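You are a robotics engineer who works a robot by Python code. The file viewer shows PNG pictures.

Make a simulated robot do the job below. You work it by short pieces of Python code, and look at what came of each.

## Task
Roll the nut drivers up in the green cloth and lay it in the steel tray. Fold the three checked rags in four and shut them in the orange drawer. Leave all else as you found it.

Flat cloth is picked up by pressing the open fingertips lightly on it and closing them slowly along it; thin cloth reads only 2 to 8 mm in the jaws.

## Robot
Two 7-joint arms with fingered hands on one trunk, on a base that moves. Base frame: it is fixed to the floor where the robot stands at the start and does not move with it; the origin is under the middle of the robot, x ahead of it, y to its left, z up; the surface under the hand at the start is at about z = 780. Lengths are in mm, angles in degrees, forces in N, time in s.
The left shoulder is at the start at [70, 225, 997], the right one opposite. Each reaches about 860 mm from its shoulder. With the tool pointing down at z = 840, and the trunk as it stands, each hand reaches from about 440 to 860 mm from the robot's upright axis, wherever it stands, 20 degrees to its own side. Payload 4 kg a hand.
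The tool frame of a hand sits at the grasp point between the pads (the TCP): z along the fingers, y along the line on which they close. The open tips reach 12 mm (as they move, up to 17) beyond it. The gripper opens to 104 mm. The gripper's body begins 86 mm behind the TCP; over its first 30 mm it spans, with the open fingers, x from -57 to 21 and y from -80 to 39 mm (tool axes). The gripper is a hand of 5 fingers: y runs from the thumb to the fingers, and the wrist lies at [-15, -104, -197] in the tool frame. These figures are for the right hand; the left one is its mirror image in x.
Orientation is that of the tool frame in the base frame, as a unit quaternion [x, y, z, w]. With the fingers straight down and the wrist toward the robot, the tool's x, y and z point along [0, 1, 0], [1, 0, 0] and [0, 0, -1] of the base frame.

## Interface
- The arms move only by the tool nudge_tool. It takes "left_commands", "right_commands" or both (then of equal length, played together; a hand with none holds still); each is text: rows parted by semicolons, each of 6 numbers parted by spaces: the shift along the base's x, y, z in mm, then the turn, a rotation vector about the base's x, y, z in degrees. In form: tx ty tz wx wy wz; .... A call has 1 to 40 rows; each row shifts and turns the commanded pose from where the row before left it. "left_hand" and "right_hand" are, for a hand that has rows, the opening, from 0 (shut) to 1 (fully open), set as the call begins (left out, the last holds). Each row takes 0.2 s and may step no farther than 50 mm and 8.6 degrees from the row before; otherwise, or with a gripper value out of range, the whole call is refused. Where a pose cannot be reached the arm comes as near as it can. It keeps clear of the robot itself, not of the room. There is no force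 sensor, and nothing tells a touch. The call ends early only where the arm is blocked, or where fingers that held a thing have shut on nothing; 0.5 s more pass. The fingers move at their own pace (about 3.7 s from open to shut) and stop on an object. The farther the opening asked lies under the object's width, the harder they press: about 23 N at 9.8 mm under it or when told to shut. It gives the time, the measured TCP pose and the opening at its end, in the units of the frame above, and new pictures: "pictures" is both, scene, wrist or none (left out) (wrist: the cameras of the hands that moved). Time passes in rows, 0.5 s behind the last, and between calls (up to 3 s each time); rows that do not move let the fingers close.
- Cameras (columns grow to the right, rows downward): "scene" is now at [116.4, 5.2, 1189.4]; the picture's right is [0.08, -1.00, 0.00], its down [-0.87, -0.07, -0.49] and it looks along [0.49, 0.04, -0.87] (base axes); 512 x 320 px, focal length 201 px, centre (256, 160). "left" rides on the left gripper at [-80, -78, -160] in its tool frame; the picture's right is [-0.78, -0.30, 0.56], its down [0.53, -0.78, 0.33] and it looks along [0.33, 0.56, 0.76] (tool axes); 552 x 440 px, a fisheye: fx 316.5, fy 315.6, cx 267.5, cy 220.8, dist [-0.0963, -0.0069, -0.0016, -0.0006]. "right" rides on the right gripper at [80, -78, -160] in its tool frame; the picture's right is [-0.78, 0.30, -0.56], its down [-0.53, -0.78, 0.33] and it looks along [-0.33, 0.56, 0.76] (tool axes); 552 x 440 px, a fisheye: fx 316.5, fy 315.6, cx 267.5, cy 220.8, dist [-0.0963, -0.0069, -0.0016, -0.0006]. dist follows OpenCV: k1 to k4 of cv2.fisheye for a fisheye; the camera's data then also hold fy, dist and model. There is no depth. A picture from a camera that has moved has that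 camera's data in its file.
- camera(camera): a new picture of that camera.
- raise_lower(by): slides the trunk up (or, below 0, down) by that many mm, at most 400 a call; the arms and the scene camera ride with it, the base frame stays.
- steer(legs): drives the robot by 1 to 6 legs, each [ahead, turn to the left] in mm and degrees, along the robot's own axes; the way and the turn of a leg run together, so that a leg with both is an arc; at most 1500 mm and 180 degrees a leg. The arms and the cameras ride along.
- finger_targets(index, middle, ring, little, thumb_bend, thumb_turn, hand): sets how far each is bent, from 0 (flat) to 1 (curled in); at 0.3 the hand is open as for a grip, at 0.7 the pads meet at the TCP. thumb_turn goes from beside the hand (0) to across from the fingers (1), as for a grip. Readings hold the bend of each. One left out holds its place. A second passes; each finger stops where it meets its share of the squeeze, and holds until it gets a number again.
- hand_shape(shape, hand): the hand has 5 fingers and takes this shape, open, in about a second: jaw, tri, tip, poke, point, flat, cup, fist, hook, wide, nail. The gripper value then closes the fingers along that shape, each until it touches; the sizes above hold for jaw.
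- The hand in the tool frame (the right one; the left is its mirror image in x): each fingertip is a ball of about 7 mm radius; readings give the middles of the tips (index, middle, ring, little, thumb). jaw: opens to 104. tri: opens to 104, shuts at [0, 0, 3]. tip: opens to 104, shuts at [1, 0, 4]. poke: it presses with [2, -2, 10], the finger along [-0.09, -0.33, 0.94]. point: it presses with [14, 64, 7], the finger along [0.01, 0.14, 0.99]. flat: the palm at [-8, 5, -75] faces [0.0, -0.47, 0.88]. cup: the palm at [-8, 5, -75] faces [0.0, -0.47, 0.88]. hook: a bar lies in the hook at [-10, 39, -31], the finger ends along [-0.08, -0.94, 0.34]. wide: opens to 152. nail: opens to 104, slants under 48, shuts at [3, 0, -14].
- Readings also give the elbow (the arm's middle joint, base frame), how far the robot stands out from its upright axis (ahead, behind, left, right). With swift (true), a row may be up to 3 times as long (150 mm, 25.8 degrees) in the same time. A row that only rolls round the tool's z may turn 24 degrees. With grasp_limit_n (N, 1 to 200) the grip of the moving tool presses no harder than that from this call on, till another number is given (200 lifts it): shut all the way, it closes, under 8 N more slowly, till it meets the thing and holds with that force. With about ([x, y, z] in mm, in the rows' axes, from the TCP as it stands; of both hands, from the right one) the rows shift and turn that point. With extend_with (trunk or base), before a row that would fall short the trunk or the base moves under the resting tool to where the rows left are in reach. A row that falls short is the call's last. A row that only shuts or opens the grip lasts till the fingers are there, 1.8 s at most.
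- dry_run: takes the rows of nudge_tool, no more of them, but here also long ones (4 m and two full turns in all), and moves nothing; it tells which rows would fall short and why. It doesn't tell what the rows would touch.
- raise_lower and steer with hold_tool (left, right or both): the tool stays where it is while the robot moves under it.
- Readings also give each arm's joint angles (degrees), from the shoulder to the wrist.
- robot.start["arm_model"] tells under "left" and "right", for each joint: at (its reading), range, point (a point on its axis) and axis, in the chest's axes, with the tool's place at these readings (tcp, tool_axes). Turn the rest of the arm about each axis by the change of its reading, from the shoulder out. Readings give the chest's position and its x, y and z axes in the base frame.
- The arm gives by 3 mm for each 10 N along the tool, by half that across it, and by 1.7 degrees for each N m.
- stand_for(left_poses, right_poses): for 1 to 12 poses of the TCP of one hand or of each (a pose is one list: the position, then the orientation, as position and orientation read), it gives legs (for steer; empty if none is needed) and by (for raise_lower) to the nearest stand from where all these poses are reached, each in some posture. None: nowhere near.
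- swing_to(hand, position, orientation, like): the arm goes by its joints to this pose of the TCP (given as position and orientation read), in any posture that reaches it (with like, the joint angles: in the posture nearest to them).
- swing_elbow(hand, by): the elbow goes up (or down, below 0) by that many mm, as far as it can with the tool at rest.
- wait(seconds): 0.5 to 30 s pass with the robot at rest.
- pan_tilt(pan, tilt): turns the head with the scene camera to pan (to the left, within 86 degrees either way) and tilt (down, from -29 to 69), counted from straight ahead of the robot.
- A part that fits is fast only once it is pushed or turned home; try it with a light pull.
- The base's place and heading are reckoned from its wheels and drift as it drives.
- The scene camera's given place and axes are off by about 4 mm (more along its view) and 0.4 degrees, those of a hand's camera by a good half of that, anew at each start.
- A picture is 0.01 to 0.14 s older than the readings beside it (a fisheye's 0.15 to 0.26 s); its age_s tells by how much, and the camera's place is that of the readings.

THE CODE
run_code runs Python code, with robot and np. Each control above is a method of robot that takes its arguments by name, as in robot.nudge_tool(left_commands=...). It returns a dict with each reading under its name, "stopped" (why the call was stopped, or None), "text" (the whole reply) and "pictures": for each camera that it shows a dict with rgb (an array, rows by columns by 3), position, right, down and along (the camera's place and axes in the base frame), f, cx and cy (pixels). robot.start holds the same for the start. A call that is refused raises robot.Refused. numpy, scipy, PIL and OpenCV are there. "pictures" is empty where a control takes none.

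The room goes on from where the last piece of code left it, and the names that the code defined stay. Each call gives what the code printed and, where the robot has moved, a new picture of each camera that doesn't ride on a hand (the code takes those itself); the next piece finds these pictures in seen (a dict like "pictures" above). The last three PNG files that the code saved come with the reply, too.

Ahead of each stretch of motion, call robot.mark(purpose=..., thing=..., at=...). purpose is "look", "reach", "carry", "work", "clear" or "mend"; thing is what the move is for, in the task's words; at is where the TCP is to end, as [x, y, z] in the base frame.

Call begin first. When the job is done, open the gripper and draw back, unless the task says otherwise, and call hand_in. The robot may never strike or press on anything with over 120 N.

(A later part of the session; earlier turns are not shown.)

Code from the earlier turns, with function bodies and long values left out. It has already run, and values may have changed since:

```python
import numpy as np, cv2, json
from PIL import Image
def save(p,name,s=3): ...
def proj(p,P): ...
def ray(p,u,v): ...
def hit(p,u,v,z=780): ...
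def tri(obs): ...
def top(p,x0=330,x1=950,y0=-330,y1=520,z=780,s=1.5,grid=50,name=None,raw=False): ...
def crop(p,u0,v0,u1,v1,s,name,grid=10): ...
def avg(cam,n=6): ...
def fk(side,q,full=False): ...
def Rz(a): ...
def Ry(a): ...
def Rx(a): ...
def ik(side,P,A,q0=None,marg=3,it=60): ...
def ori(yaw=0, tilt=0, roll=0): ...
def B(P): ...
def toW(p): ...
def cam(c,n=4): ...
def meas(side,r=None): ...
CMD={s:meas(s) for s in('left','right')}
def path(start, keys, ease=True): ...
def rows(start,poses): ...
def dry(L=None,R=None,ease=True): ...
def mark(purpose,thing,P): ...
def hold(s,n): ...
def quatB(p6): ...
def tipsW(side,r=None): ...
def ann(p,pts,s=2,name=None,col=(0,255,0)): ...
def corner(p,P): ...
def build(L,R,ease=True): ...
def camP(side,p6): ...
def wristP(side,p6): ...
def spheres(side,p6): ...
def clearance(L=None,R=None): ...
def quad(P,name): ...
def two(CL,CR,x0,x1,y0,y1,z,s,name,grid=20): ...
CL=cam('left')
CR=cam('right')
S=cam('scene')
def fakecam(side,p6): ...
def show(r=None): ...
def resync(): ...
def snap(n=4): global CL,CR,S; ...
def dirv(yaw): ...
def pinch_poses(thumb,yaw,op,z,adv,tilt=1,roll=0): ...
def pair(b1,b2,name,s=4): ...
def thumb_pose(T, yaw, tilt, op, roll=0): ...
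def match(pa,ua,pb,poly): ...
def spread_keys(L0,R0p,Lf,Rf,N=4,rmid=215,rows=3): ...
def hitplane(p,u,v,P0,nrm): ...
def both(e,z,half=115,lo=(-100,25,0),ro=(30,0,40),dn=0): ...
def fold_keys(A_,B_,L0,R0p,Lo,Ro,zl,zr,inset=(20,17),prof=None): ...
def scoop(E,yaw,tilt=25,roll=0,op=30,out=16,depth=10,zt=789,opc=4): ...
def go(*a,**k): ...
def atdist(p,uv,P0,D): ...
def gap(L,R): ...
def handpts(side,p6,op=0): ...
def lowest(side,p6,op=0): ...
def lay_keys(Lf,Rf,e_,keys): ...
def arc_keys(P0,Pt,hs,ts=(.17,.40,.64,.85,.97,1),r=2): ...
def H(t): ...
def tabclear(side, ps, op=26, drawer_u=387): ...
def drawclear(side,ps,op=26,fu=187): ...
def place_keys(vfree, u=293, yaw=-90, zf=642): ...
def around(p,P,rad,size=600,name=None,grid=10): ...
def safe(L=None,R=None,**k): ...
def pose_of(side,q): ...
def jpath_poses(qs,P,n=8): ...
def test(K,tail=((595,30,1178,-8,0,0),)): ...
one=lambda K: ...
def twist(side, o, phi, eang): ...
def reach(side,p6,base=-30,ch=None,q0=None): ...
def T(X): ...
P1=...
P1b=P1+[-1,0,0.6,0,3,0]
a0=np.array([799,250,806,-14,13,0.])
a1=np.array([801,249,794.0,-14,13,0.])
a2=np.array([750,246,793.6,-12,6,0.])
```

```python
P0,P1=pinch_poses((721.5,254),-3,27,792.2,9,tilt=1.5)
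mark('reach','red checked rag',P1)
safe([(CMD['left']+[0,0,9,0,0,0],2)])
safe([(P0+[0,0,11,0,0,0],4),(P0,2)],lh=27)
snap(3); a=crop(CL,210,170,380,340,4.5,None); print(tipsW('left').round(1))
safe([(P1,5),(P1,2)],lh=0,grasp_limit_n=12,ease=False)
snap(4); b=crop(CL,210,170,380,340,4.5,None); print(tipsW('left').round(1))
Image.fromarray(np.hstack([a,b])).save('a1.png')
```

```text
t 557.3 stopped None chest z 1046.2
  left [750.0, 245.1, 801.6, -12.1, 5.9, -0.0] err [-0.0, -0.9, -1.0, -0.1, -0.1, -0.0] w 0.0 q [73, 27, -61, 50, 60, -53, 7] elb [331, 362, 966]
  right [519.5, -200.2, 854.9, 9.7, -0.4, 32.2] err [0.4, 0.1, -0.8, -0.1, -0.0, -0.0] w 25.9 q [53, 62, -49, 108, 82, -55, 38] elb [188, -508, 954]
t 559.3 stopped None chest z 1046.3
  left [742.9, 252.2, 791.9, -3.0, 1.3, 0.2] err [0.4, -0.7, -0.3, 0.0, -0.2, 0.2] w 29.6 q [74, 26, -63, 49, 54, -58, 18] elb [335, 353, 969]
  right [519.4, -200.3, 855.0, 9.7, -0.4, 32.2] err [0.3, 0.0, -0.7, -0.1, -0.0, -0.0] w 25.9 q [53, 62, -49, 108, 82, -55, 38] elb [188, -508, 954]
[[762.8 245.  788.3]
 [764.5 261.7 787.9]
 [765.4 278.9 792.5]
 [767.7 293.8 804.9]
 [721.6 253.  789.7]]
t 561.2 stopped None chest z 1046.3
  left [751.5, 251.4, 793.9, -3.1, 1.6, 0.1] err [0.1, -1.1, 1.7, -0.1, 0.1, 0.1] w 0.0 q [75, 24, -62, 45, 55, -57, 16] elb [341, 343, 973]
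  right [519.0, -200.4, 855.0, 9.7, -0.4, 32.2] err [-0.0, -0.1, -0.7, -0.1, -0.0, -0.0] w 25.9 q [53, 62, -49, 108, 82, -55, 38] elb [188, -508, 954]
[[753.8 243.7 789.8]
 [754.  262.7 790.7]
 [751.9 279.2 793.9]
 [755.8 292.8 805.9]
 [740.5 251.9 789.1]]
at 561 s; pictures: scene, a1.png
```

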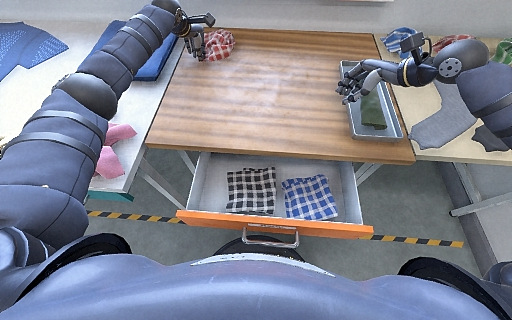

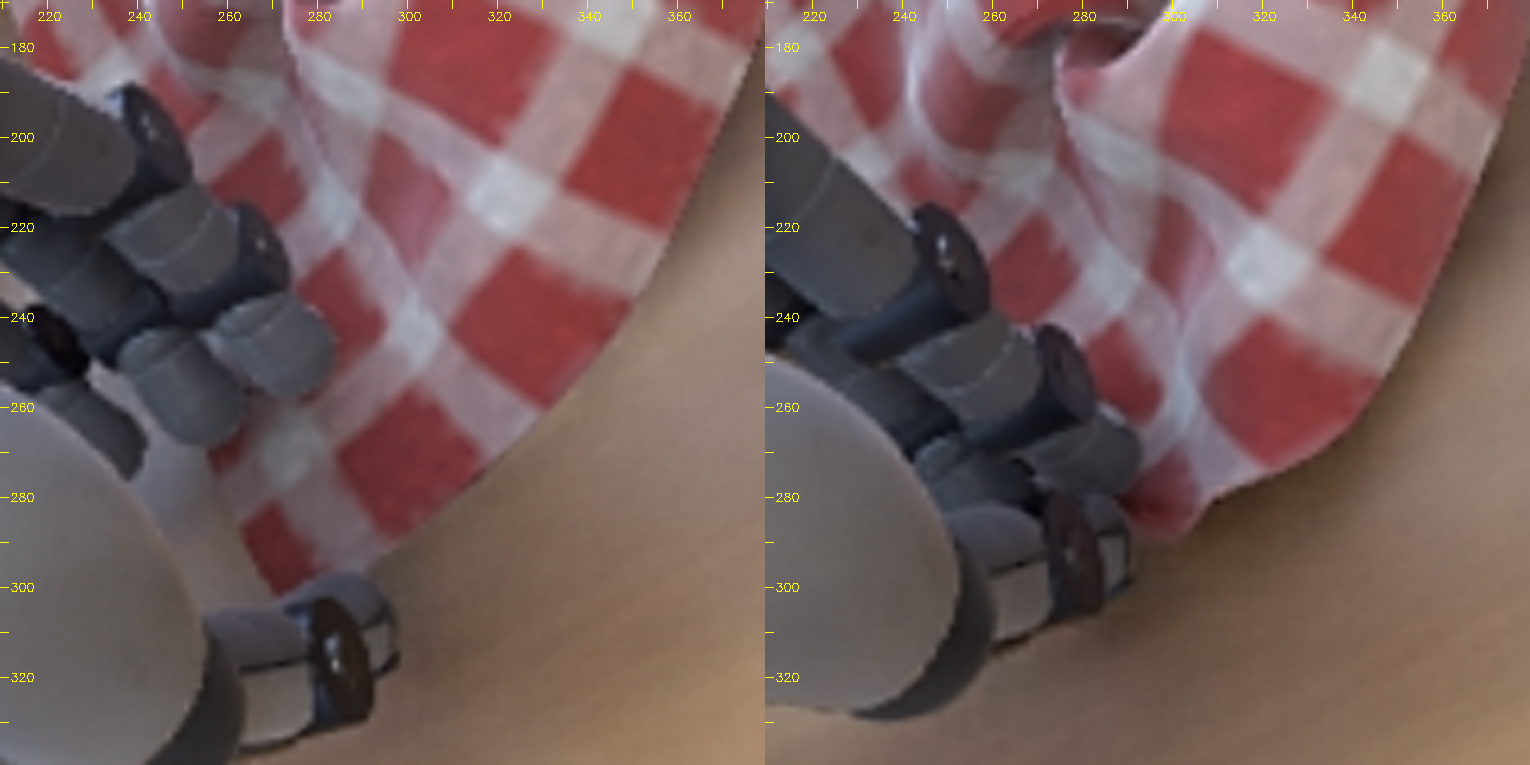

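```python
mark('carry','red checked rag',(500,80,1185))
safe([(P1+[-10,-4,36,0,2,0],3)])
snap(4)
Image.fromarray(np.hstack([crop(CL,210,150,400,340,4,None),around(CR,meas('left')[:3],90,760)])).save('a1.png')
```

```text
t 562.5 stopped None chest z 1046.2
  left [741.1, 247.6, 826.7, -2.6, 3.2, 0.1] err [-0.4, -0.9, -1.5, 0.4, -0.3, 0.1] w 0.0 q [75, 28, -62, 54, 53, -61, 22] elb [334, 363, 978]
  right [519.7, -200.3, 854.8, 9.7, -0.4, 32.2] err [0.6, 0.0, -0.9, -0.1, -0.0, -0.0] w 25.9 q [53, 62, -49, 108, 82, -55, 38] elb [188, -508, 954]
at 563 s; pictures: scene, a1.png
```

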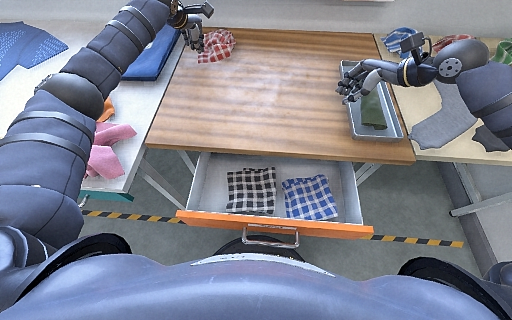

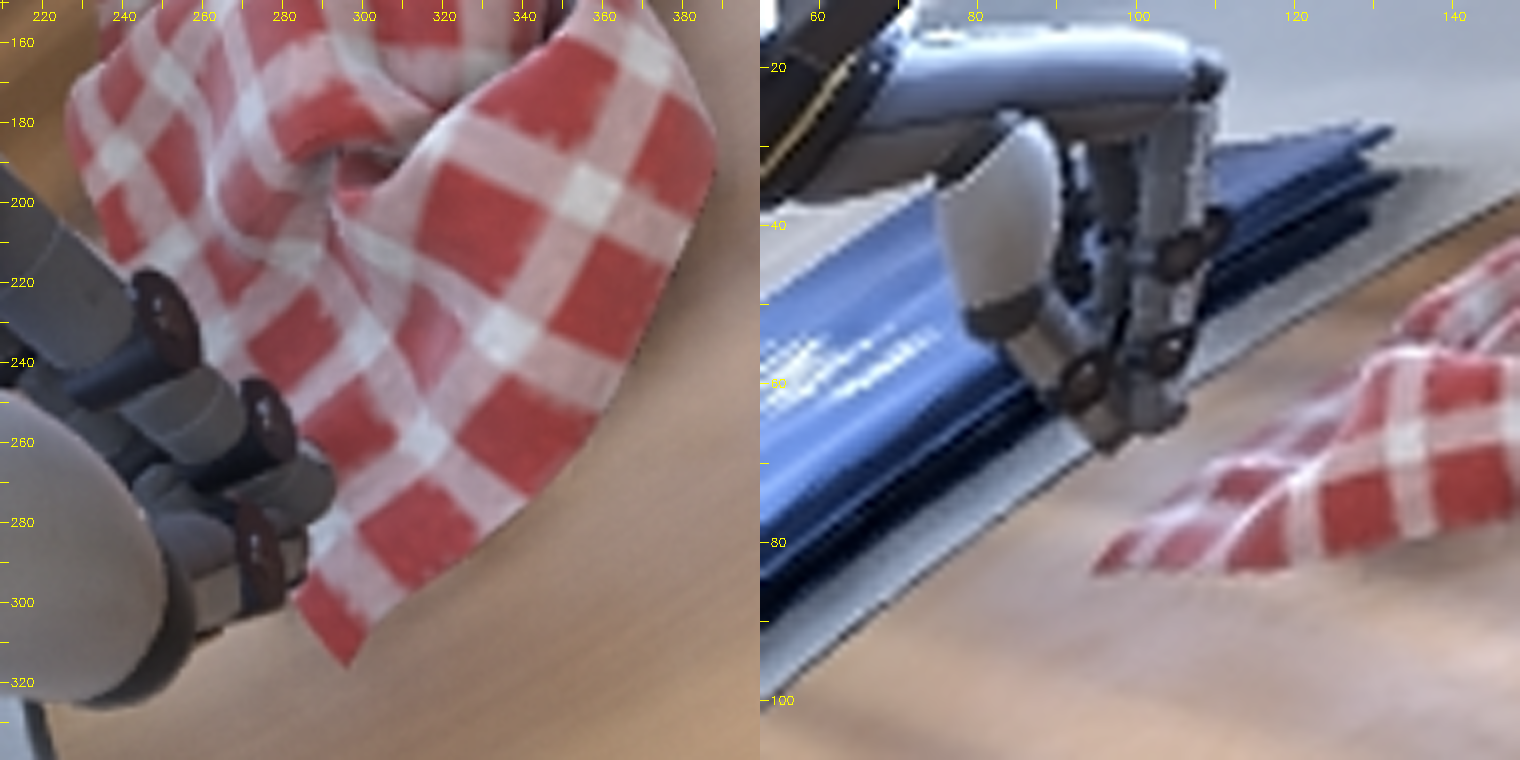

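```python
print(tri([(CL,295.5,316.5),(CR,94.5,84)]),hit(CL,295.5,316.5,782).round(1),hit(CL,335,281,782).round(1),hit(CL,283,298,782).round(1))
top(CL,700,880,160,310,782,5,20,'a1.png')
c=np.array([735,268.])
for yaw in (-10,-20,-30,-40):
    P0,P1=pinch_poses(c-10*dirv(yaw)+(np.array([0,-1])*max(0,40+yaw)*0.45),yaw,43,792.2,13,tilt=1.5)
    print(yaw,P0.round(1),P1.round(1),reach('left',P1)[:2],robot.dry_run(**build([(P0,3),(P1,4)],None)[1])['text'][:60])
```

```text
(array([727. , 265.5, 780.2]), array([2.7, 2.7])) [728.8 263.7 782. ] [736.8 225.1 782. ] [747.5 267.8 782. ]
-10 [753.7 251.2 792.2 -10.    1.5   0. ] [766.5 248.9 792.2 -10.    1.5   0. ] (np.float64(0.1), [77.0, 19.0, -60.0, 31.0, 62.0, -54.0, -1.0]) every row is in reach
left fingertips at the last pose, as n
-20 [752.9 252.5 792.2 -20.    1.5   0. ] [765.1 248.1 792.2 -20.    1.5   0. ] (np.float64(0.1), [78.0, 17.0, -58.0, 24.0, 72.0, -54.0, -20.0]) every row is in reach
left fingertips at the last pose, as n
-30 [751.5 254.  792.2 -30.    1.5   0. ] [762.7 247.5 792.2 -30.    1.5   0. ] (np.float64(2.5), [83.0, 11.0, -55.0, 7.0, 81.0, -56.0, -43.0]) every row is in reach
left fingertips at the last pose, as n
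-40 [749.6 255.8 792.2 -40.    1.5   0. ] [759.5 247.4 792.2 -40.    1.5   0. ] (np.float64(12.6), [87.0, 5.0, -55.0, 5.0, 91.0, -61.0, -65.0]) left hand would fall short: row 10 (row 10: the arm is stret
at 563 s; pictures: scene, a1.png
```

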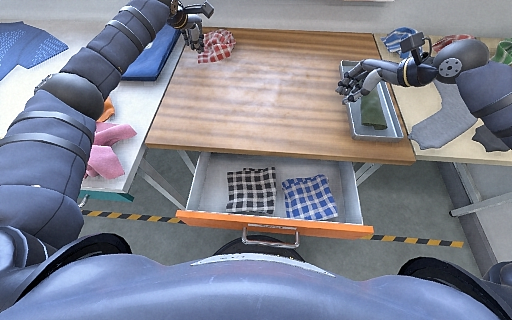

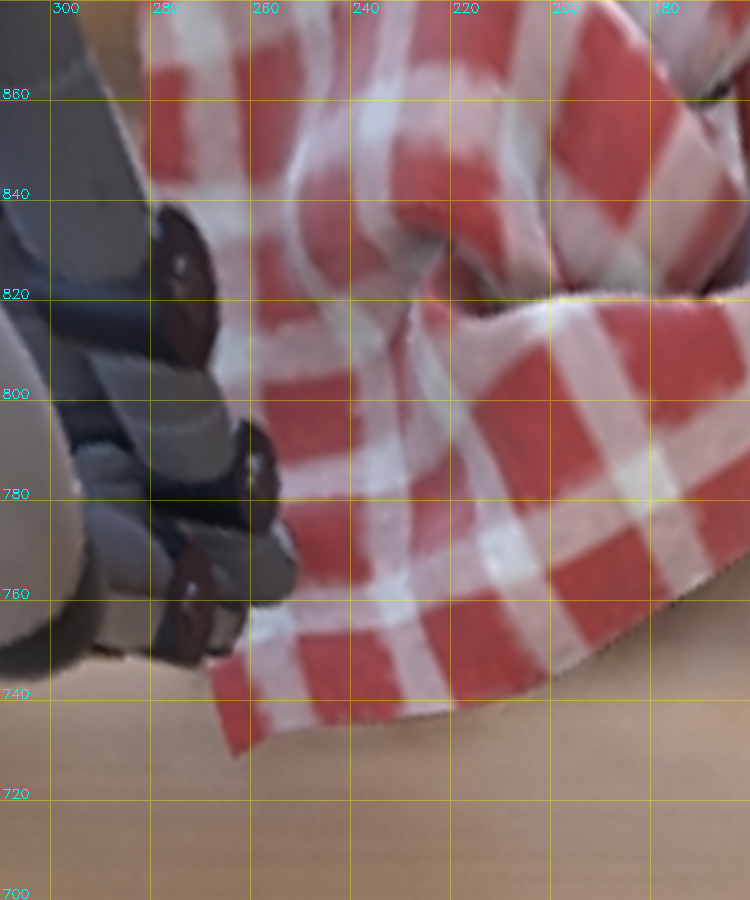

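```python
P0,P1=pinch_poses((724,255),-15,41,792.0,15,tilt=2)
mark('mend','red checked rag',P1)
safe([(P0+[0,0,16,0,0,0],5),(P0,2)],lh=41)
snap(3); a=crop(CL,210,170,380,340,4.5,None); print(tipsW('left').round(1))
safe([(P1,7),(P1,2)],lh=0,grasp_limit_n=12,ease=False)
snap(4); b=crop(CL,210,170,380,340,4.5,None); print(tipsW('left').round(1))
Image.fromarray(np.hstack([a,b])).save('a1.png')
around(CR,meas('left')[:3],70,700,'a2.png');
```

```text
t 564.7 stopped None chest z 1046.3
  left [751.3, 247.3, 792.4, -14.3, 2.1, -0.2] err [0.3, -0.5, 0.4, 0.7, 0.1, -0.2] w 41.8 q [74, 23, -58, 41, 63, -55, -2] elb [342, 340, 970]
  right [519.2, -200.3, 855.1, 9.7, -0.4, 32.2] err [0.1, -0.0, -0.6, -0.1, -0.0, -0.0] w 25.9 q [53, 62, -49, 108, 82, -55, 38] elb [188, -508, 954]
[[776.  235.1 789.2]
 [781.1 250.6 789. ]
 [785.5 266.8 792.2]
 [791.2 281.8 805.2]
 [723.9 253.8 788.4]]
t 566.9 stopped None chest z 1046.3
  left [765.2, 242.6, 793.8, -14.8, 1.9, -0.1] err [-0.3, -1.3, 1.8, 0.2, -0.1, -0.1] w 0.0 q [76, 18, -58, 31, 65, -54, -8] elb [353, 313, 982]
  right [518.8, -200.5, 855.2, 9.7, -0.4, 32.2] err [-0.2, -0.1, -0.5, -0.1, -0.0, -0.0] w 25.9 q [53, 62, -49, 108, 82, -55, 38] elb [188, -508, 954]
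[[766.3 235.5 790.4]
 [769.3 252.9 790.9]
 [771.2 269.9 793.1]
 [777.  283.1 805.3]
 [754.4 245.3 788.8]]
at 567 s; pictures: scene, a1.png, a2.png
```

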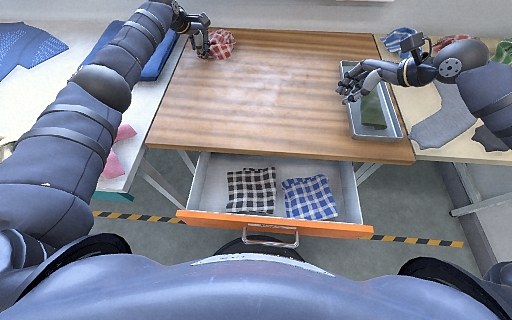

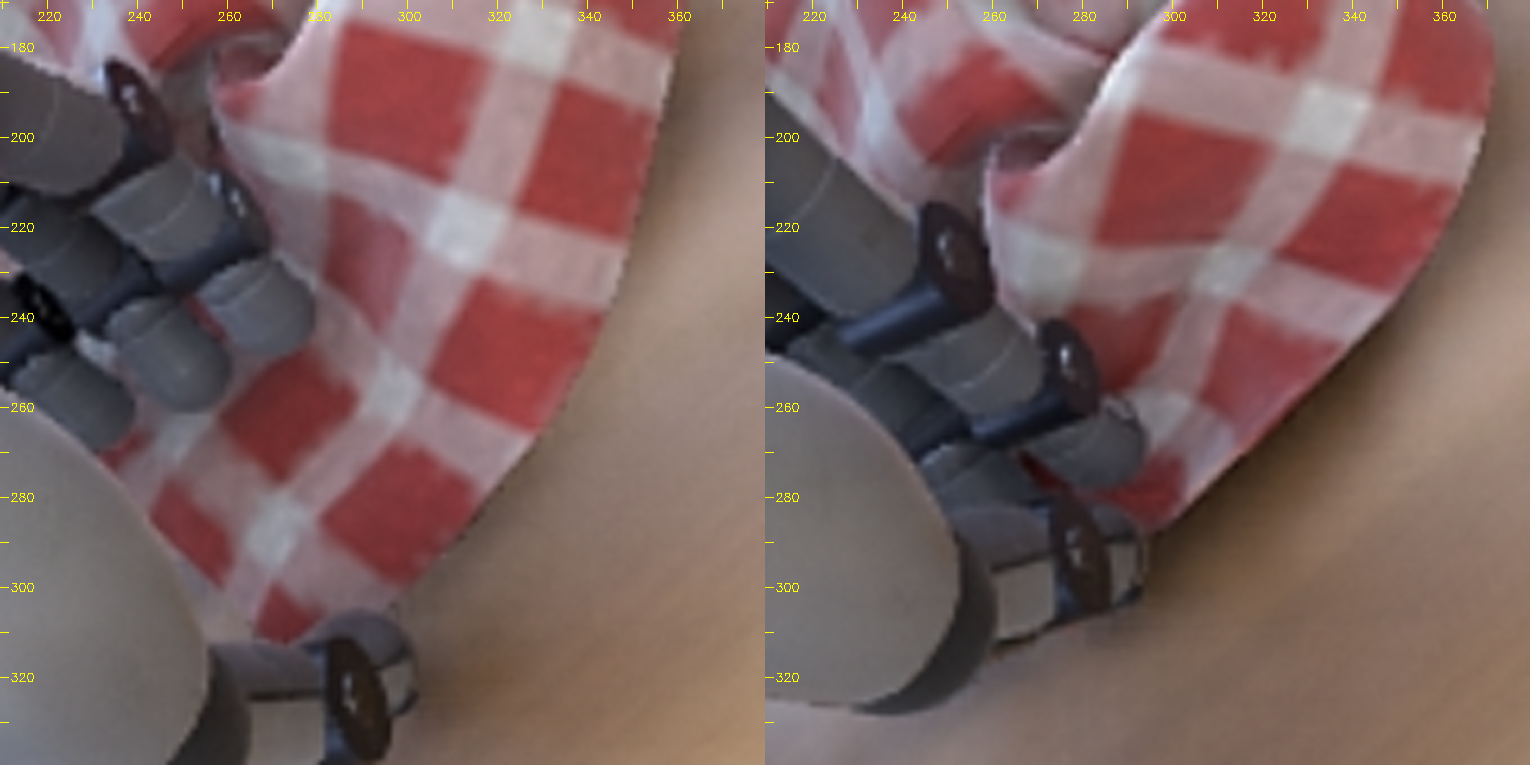

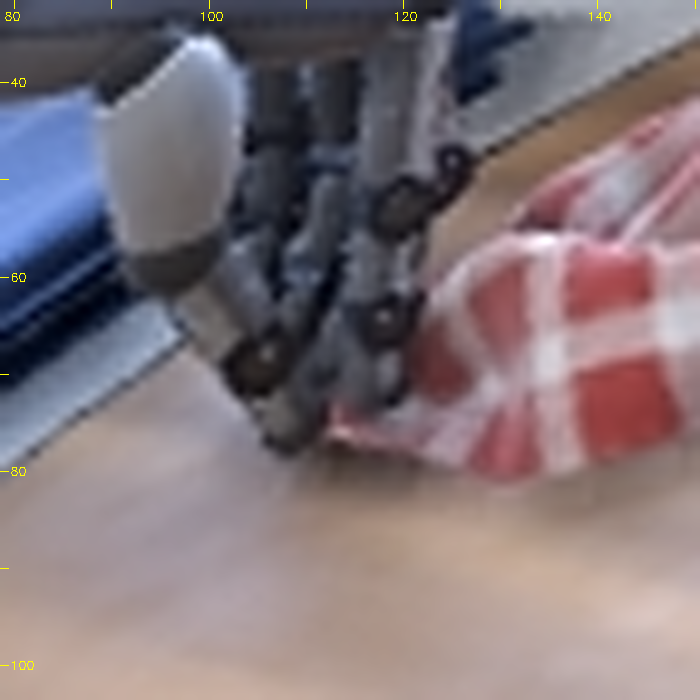

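```python
mark('carry','red checked rag',(500,80,1185))
safe([(P1+[-14,-6,42,0,2,0],3)])
snap(4)
Image.fromarray(np.hstack([crop(CL,210,150,400,340,4,None),around(CR,meas('left')[:3],90,760)])).save('a1.png')
```

```text
t 568.1 stopped None chest z 1047.1
  left [750.7, 237.4, 832.9, -14.7, 3.8, 0.1] err [-0.8, -0.4, -1.1, 0.3, -0.2, 0.1] w 0.0 q [77, 25, -60, 47, 63, -58, 2] elb [340, 351, 986]
  right [519.5, -200.2, 854.8, 9.7, -0.4, 32.2] err [0.4, 0.1, -0.9, -0.1, -0.0, -0.0] w 25.9 q [53, 62, -49, 107, 82, -55, 38] elb [188, -508, 955]
at 568 s; pictures: scene, a1.png
```

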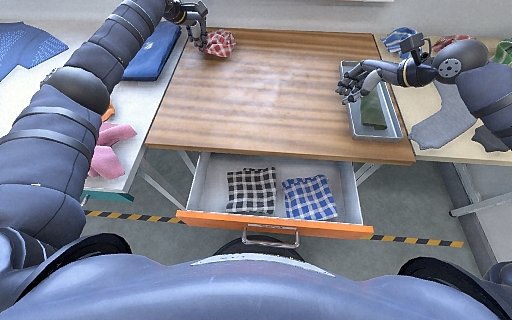

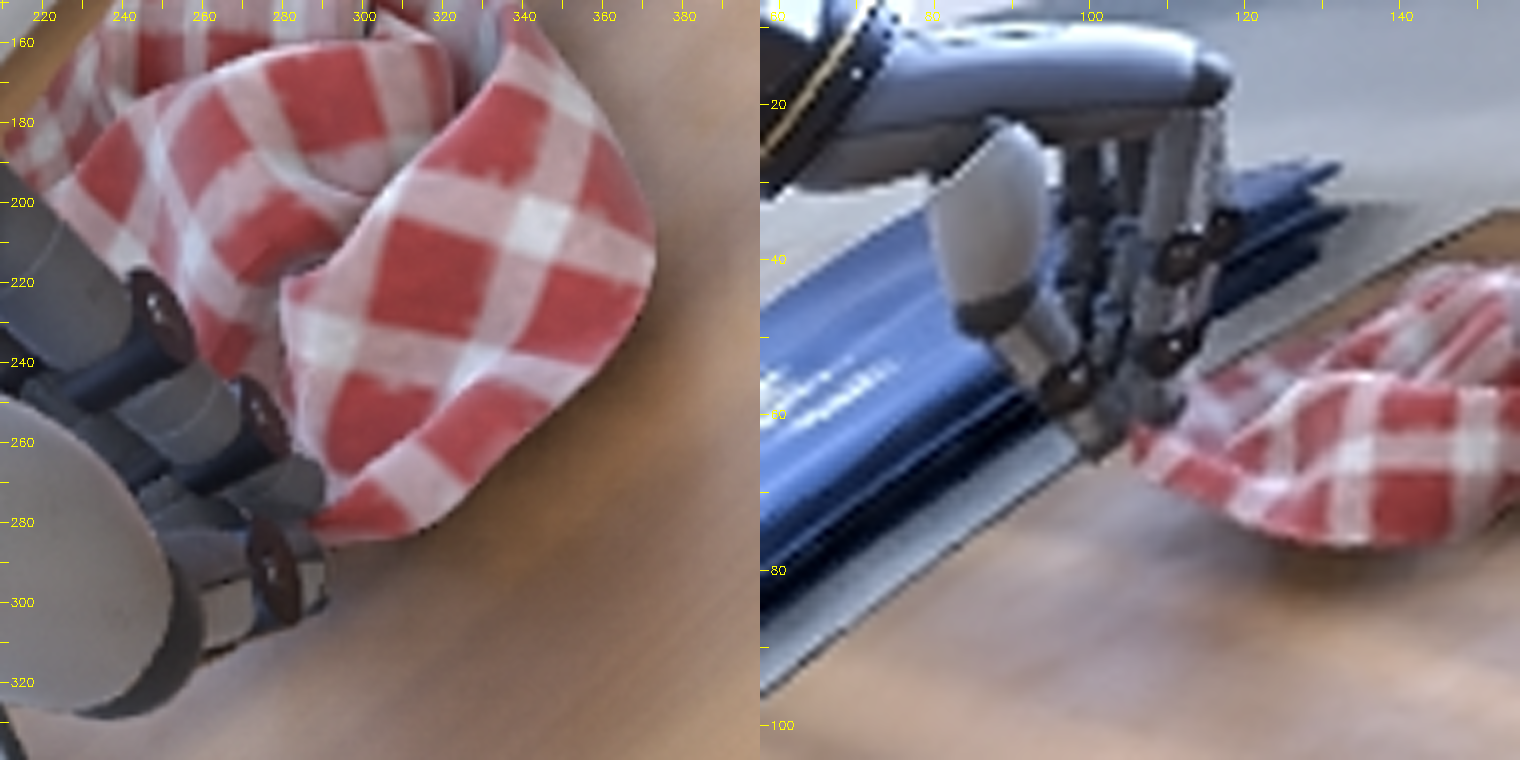

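```python
KL=[(np.array([690,200,900,-20,4,-3.]),4),(np.array([610,140,1000,-32,2,-10.]),5),(np.array([550,90,1098,-45,0,-16.]),5)]
safe(KL)
last=robot.raise_lower(by=88); resync(); show()
```

```text
t 571.2 stopped None chest z 1047.8
  left [549.5, 88.6, 1097.9, -44.9, -0.3, -15.9] err [-0.5, -1.4, -0.1, 0.1, -0.3, 0.1] w 0.0 q [94, 27, -50, 73, 93, -94, 10] elb [341, 359, 1082]
  right [519.5, -200.3, 854.7, 9.7, -0.4, 32.2] err [0.4, 0.0, -1.0, -0.1, -0.0, -0.0] w 25.9 q [53, 62, -49, 107, 82, -55, 38] elb [187, -507, 955]
t 573.0 stopped None chest z 1136.3
  left [551.1, 89.3, 1183.5, -44.9, -0.3, -15.9] err [0.0, 0.0, 0.0, 0.0, 0.0, 0.0] w 0.0 q [94, 27, -50, 73, 93, -93, 10] elb [341, 360, 1169]
  right [520.3, -200.1, 942.2, 9.7, -0.4, 32.2] err [0.0, 0.0, 0.0, 0.0, 0.0, 0.0] w 25.9 q [52, 61, -48, 107, 82, -55, 38] elb [187, -507, 1043]
at 573 s; pictures: scene
```

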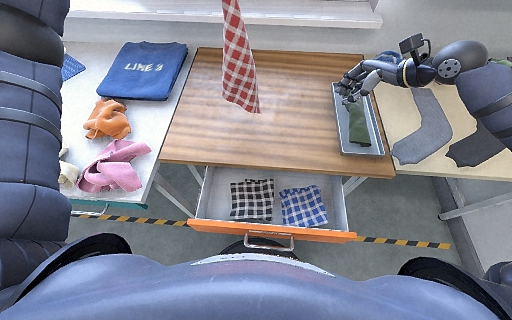

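```python
snap(6)
Image.fromarray(np.hstack([ann(CL,[],1.5),ann(CR,[],1.5)])).save('a1.png')
crop(S,180,0,320,140,7,'a2.png');
```

```text
at 578 s; pictures: a1.png, a2.png
```

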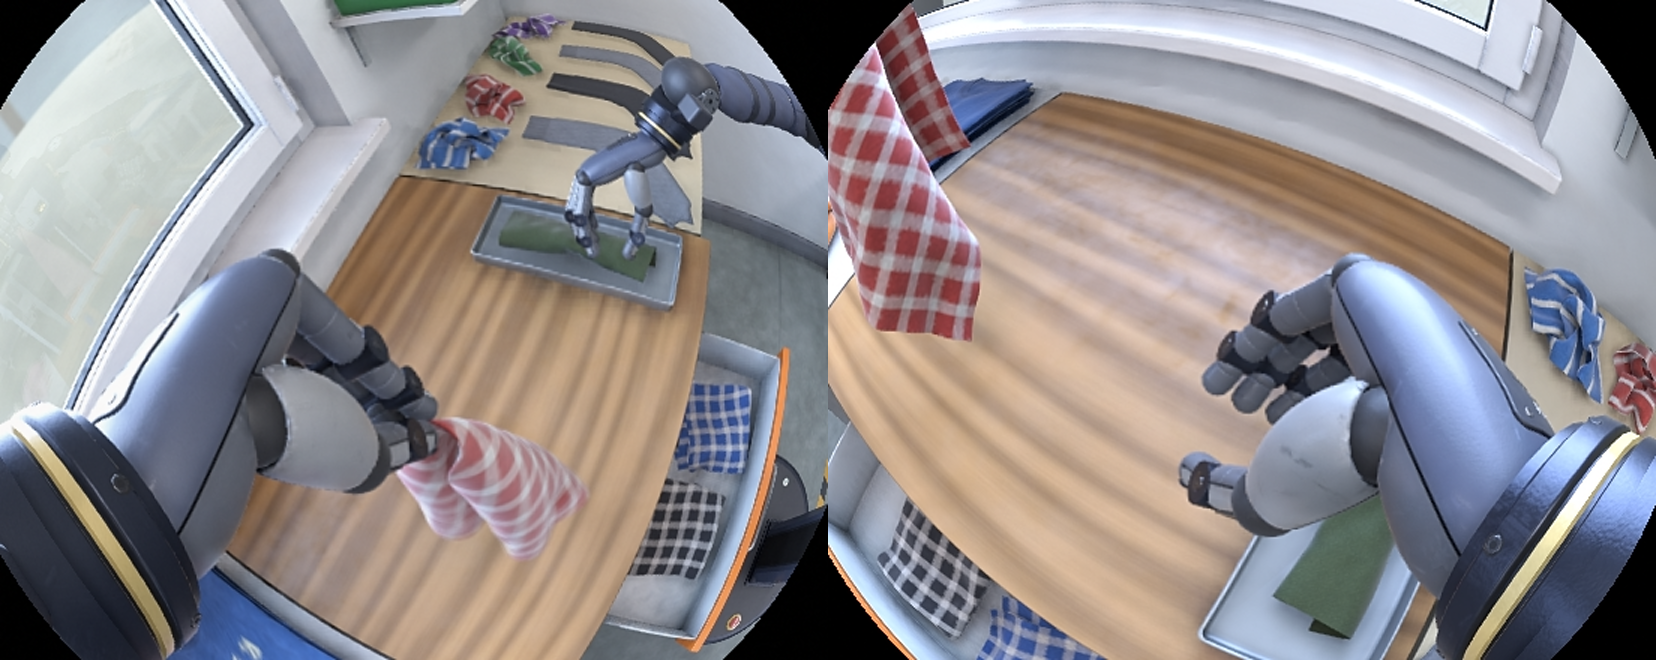

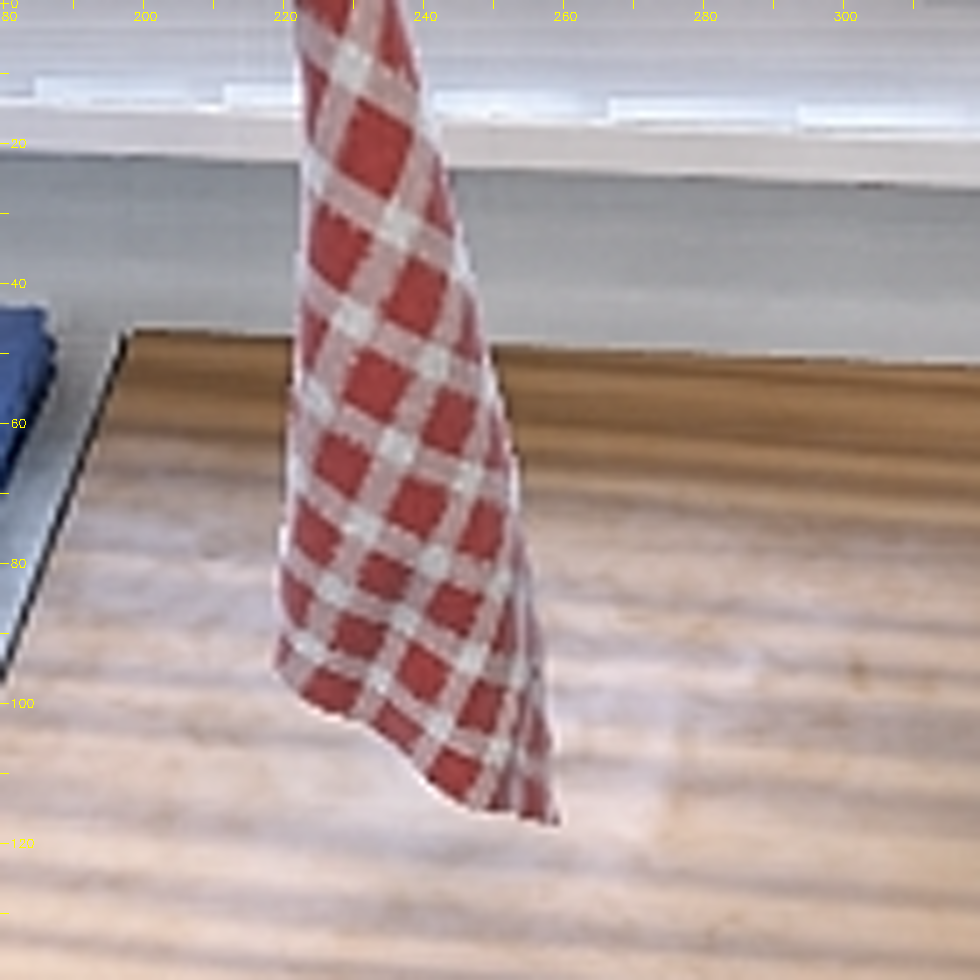

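```python
snap(8)
a=crop(CL,240,240,410,390,6,None); b=crop(CR,0,0,150,240,3.75,None)
Image.fromarray(np.hstack([a,b])).save('a1.png')
print('bottom',tri([(S,259,117.5),(CR,96,227)]),tri([(CL,391,331),(CR,96,227)]))
X=[CR['position']+ray(CR,94,99)*t for t in (380,420,460,500)]
for x in X: print(x.round(),np.linalg.norm(x-meas('left')[:3]).round(),proj(CL,x).round(),proj(S,x).round())
```

```text
bottom (array([521.9,  28.9, 828.7]), array([2.5, 2.5])) (array([494.4,  37.4, 823.1]), array([27.5, 27.5]))
[608.  70. 950.] 241.0 [295. 303.] [248.  67.]
[625. 101. 932.] 262.0 [278. 321.] [238.  68.]
[642. 133. 914.] 287.0 [263. 337.] [230.  69.]
[659. 164. 896.] 316.0 [249. 351.] [222.  70.]
at 578 s; pictures: a1.png
```

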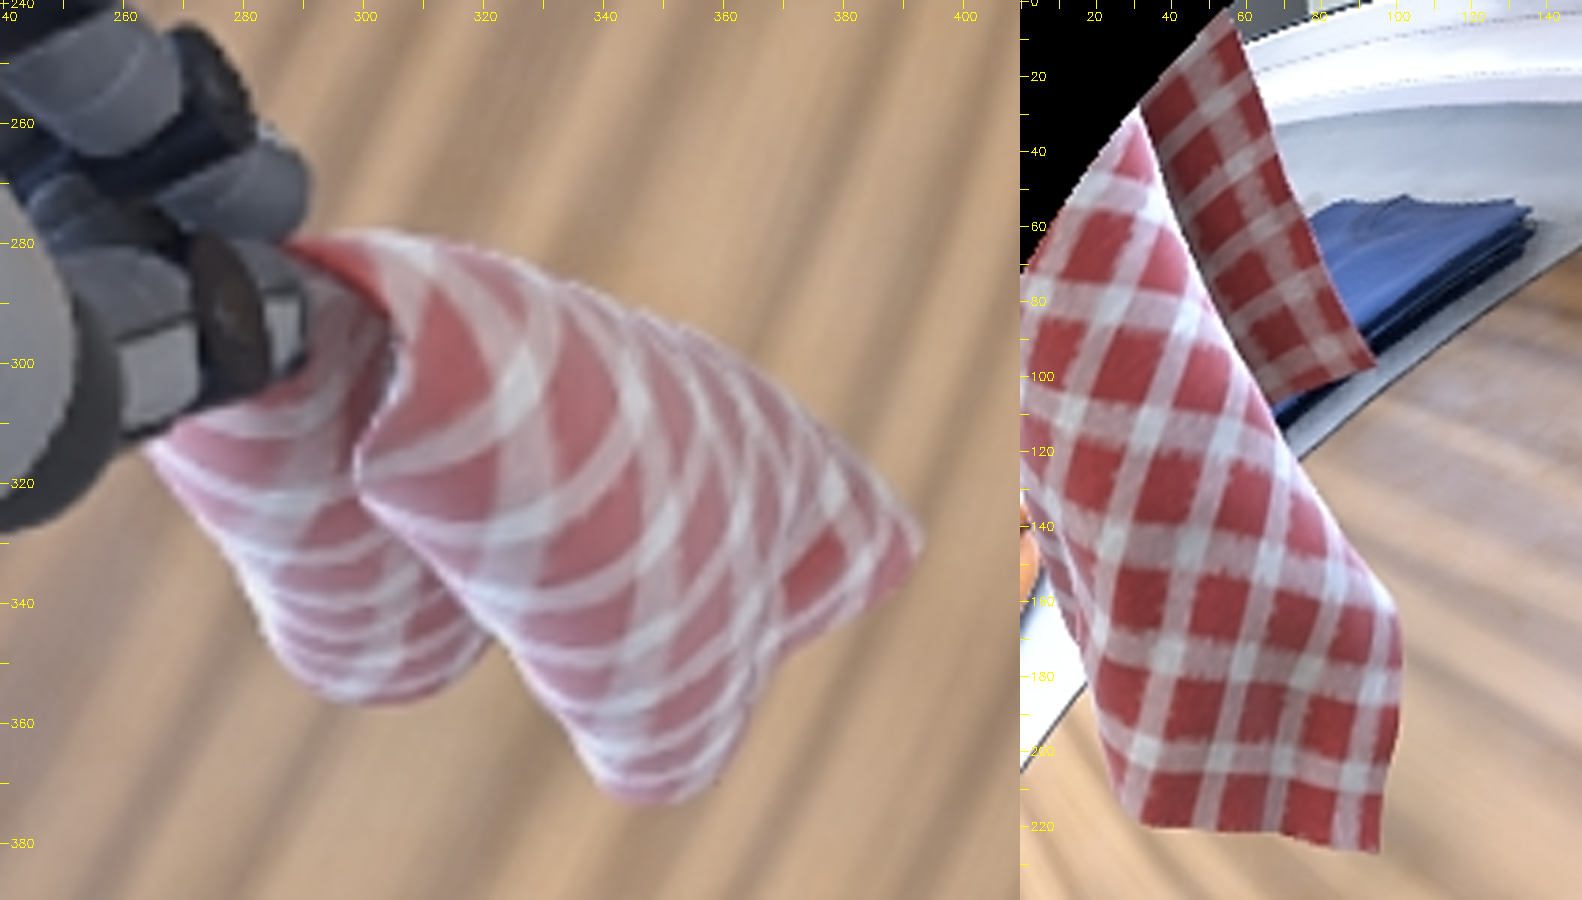

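```python
Lh=np.array([520,100,1185,-100,0,-16.]); Rp=np.array([545,-65,955,0,0,68.])
print(reach('left',Lh)[:2],reach('right',Rp)[:2],gap(Lh,Rp))
mark('reach','red checked rag',Rp)
safe([(Lh,14)],[(CMD['right'].copy(),3),(Rp,11)],rh=30)
```

```text
(np.float64(0.1), [107.0, 16.0, -74.0, 41.0, 129.0, -112.0, -50.0]) (np.float64(0.0), [41.0, 46.0, -47.0, 105.0, 74.0, -29.0, 62.0]) 233.0
t 581.1 stopped None chest z 1135.3
  left [519.1, 100.1, 1186.5, -99.7, 0.3, -15.9] err [-0.9, 0.1, 1.5, 0.3, 0.3, 0.1] w 0.0 q [103, 15, -62, 42, 120, -115, -46] elb [353, 293, 1219]
  right [544.7, -64.7, 955.3, 0.2, 0.4, 68.1] err [-0.3, 0.3, 0.3, 0.2, 0.4, 0.1] w 29.2 q [40, 46, -46, 106, 74, -30, 62] elb [208, -453, 961]
at 581 s; pictures: scene
```

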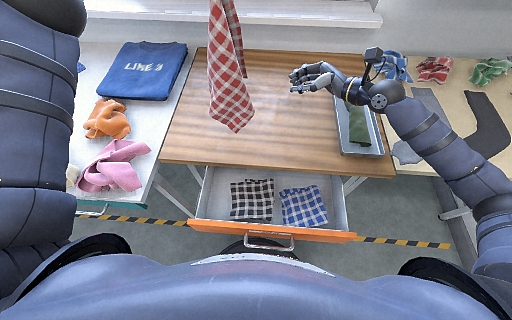

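```python
snap(8)
Image.fromarray(np.hstack([ann(CL,[],1.5),ann(CR,[],1.5)])).save('a1.png')
crop(S,180,0,320,140,7,'a2.png');
```

```text
at 583 s; pictures: a1.png, a2.png
```

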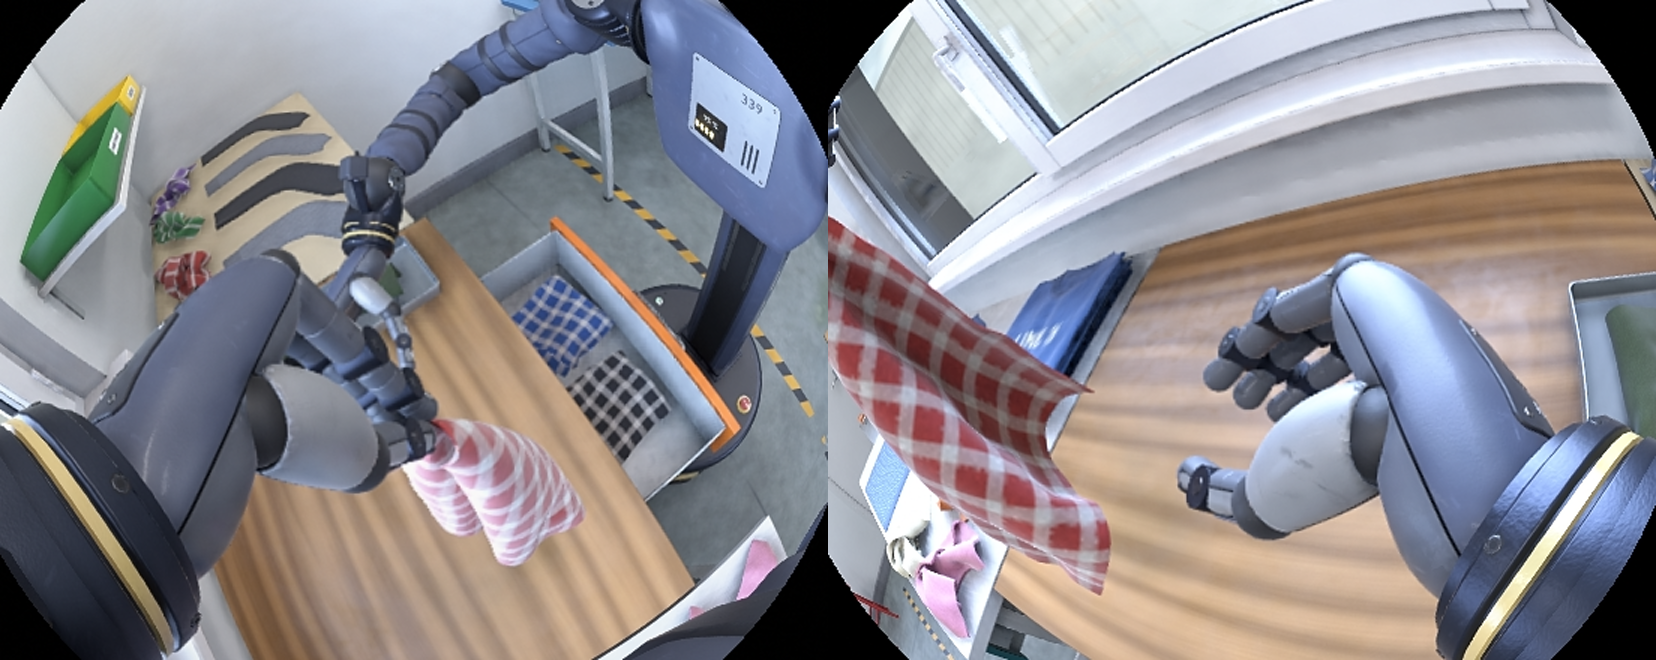

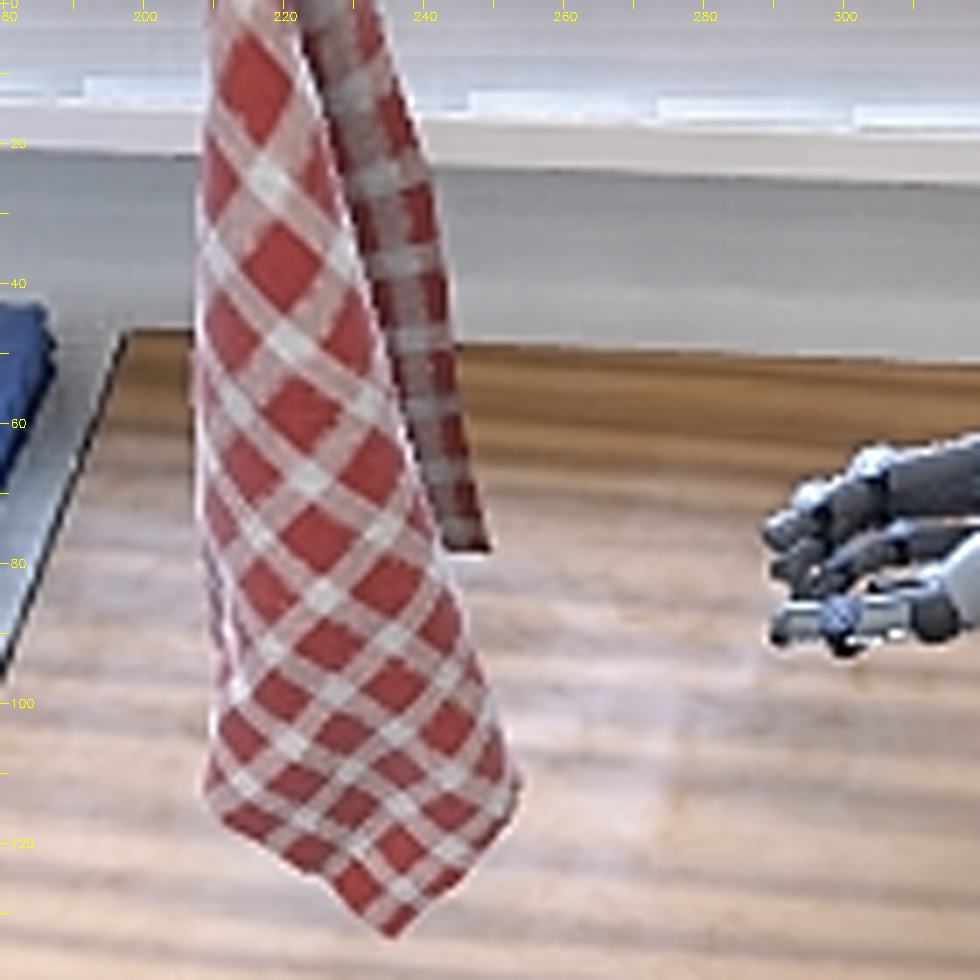

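```python
snap(8)
a=crop(CR,70,180,210,320,6,None); b=crop(S,222,35,267,90,15.28,None)
Image.fromarray(np.hstack([a,b[:840]])).save('a1.png')
print(tri([(S,249.5,78.5),(CR,175.5,261)]))
```

```text
(array([570.7,  62.2, 938.2]), array([0.4, 0.4]))
at 583 s; pictures: a1.png
```

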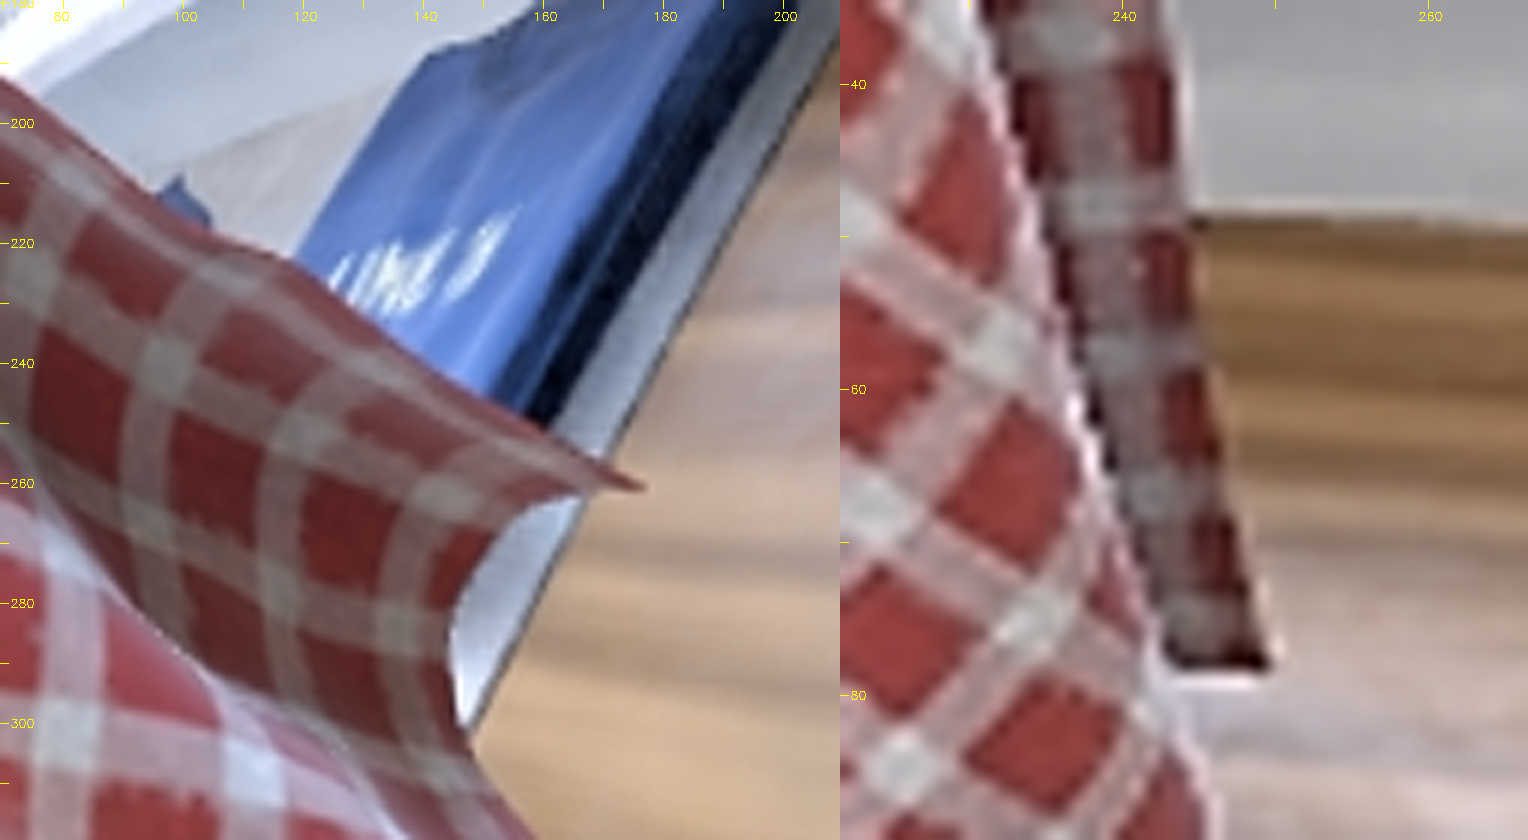

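```python
eR=[(177,261),(165,254),(150,246),(135,235),(118,223),(103,218),(85,204),(70,192)]
for a in [(249.7,78.3),(248.6,74),(247,67),(245.2,58),(244,48),(243,37)]: m_=match(S,a,CR,eR); print(a,m_[0],m_[1],m_[2].round())
lR=[(177,261),(168,261.5),(158,264),(150,271),(145,282),(146,295)]
for a in [(247,78.3),(245,78.3),(243,78)]: m_=match(S,a,CR,lR); print(a,m_[0],m_[1],m_[2].round())
print(tri([(S,244.5,74.5),(CR,143,263)]),tri([(S,242,67),(CR,120,251)]))
```

```text
(249.7, 78.3) [570.9  61.7 939.4] 0.0 [175. 260.]
(248.6, 74) [569.   64.2 954.8] 0.1 [162. 252.]
(247, 67) [566.1  67.4 978.8] 0.0 [141. 240.]
(245.2, 58) [ 564.    70.8 1006. ] 0.0 [118. 223.]
(244, 48) [ 556.    71.4 1037.3] 0.1 [ 89. 207.]
(243, 37) [ 554.5   72.4 1062. ] 1.6 [ 70. 192.]
(247, 78.3) [567.1  69.  941.8] 0.0 [167. 262.]
(245, 78.3) [563.6  74.2 944.3] 0.0 [161. 263.]
(243, 78) [563.2  79.8 944.5] 0.6 [158. 264.]
(array([552. ,  73.2, 964. ]), array([1.5, 1.5])) (array([548.1,  78.1, 989. ]), array([1.8, 1.8]))
at 583 s; pictures: none, as the robot has not moved
```

```python
W1=np.array([568,22,958,-4,0,76.]); G=np.array([570,75,952,-4,0,78.])
print(reach('right',G)[:2],gap(CMD['left'],G))
mark('reach','red checked rag',G)
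safe(R=[(W1,4),(G,4)])
snap(6)
Image.fromarray(np.hstack([around(CR,G[:3],60,750),around(S,G[:3],70,750)])).save('a1.png')
```

```text
(np.float64(0.2), [38.0, 21.0, -46.0, 97.0, 42.0, -28.0, 83.0]) 147.0
t 584.9 stopped None chest z 1135.1
  left [519.1, 100.2, 1186.4, -99.7, 0.3, -15.9] err [-0.9, 0.2, 1.4, 0.3, 0.3, 0.1] w 0.0 q [103, 15, -62, 42, 120, -115, -46] elb [353, 293, 1218]
  right [569.7, 75.2, 952.4, -3.9, -0.0, 78.0] err [-0.3, 0.2, 0.4, 0.1, -0.0, 0.0] w 29.2 q [37, 20, -44, 97, 43, -29, 80] elb [242, -324, 891]
at 585 s; pictures: scene, a1.png
```

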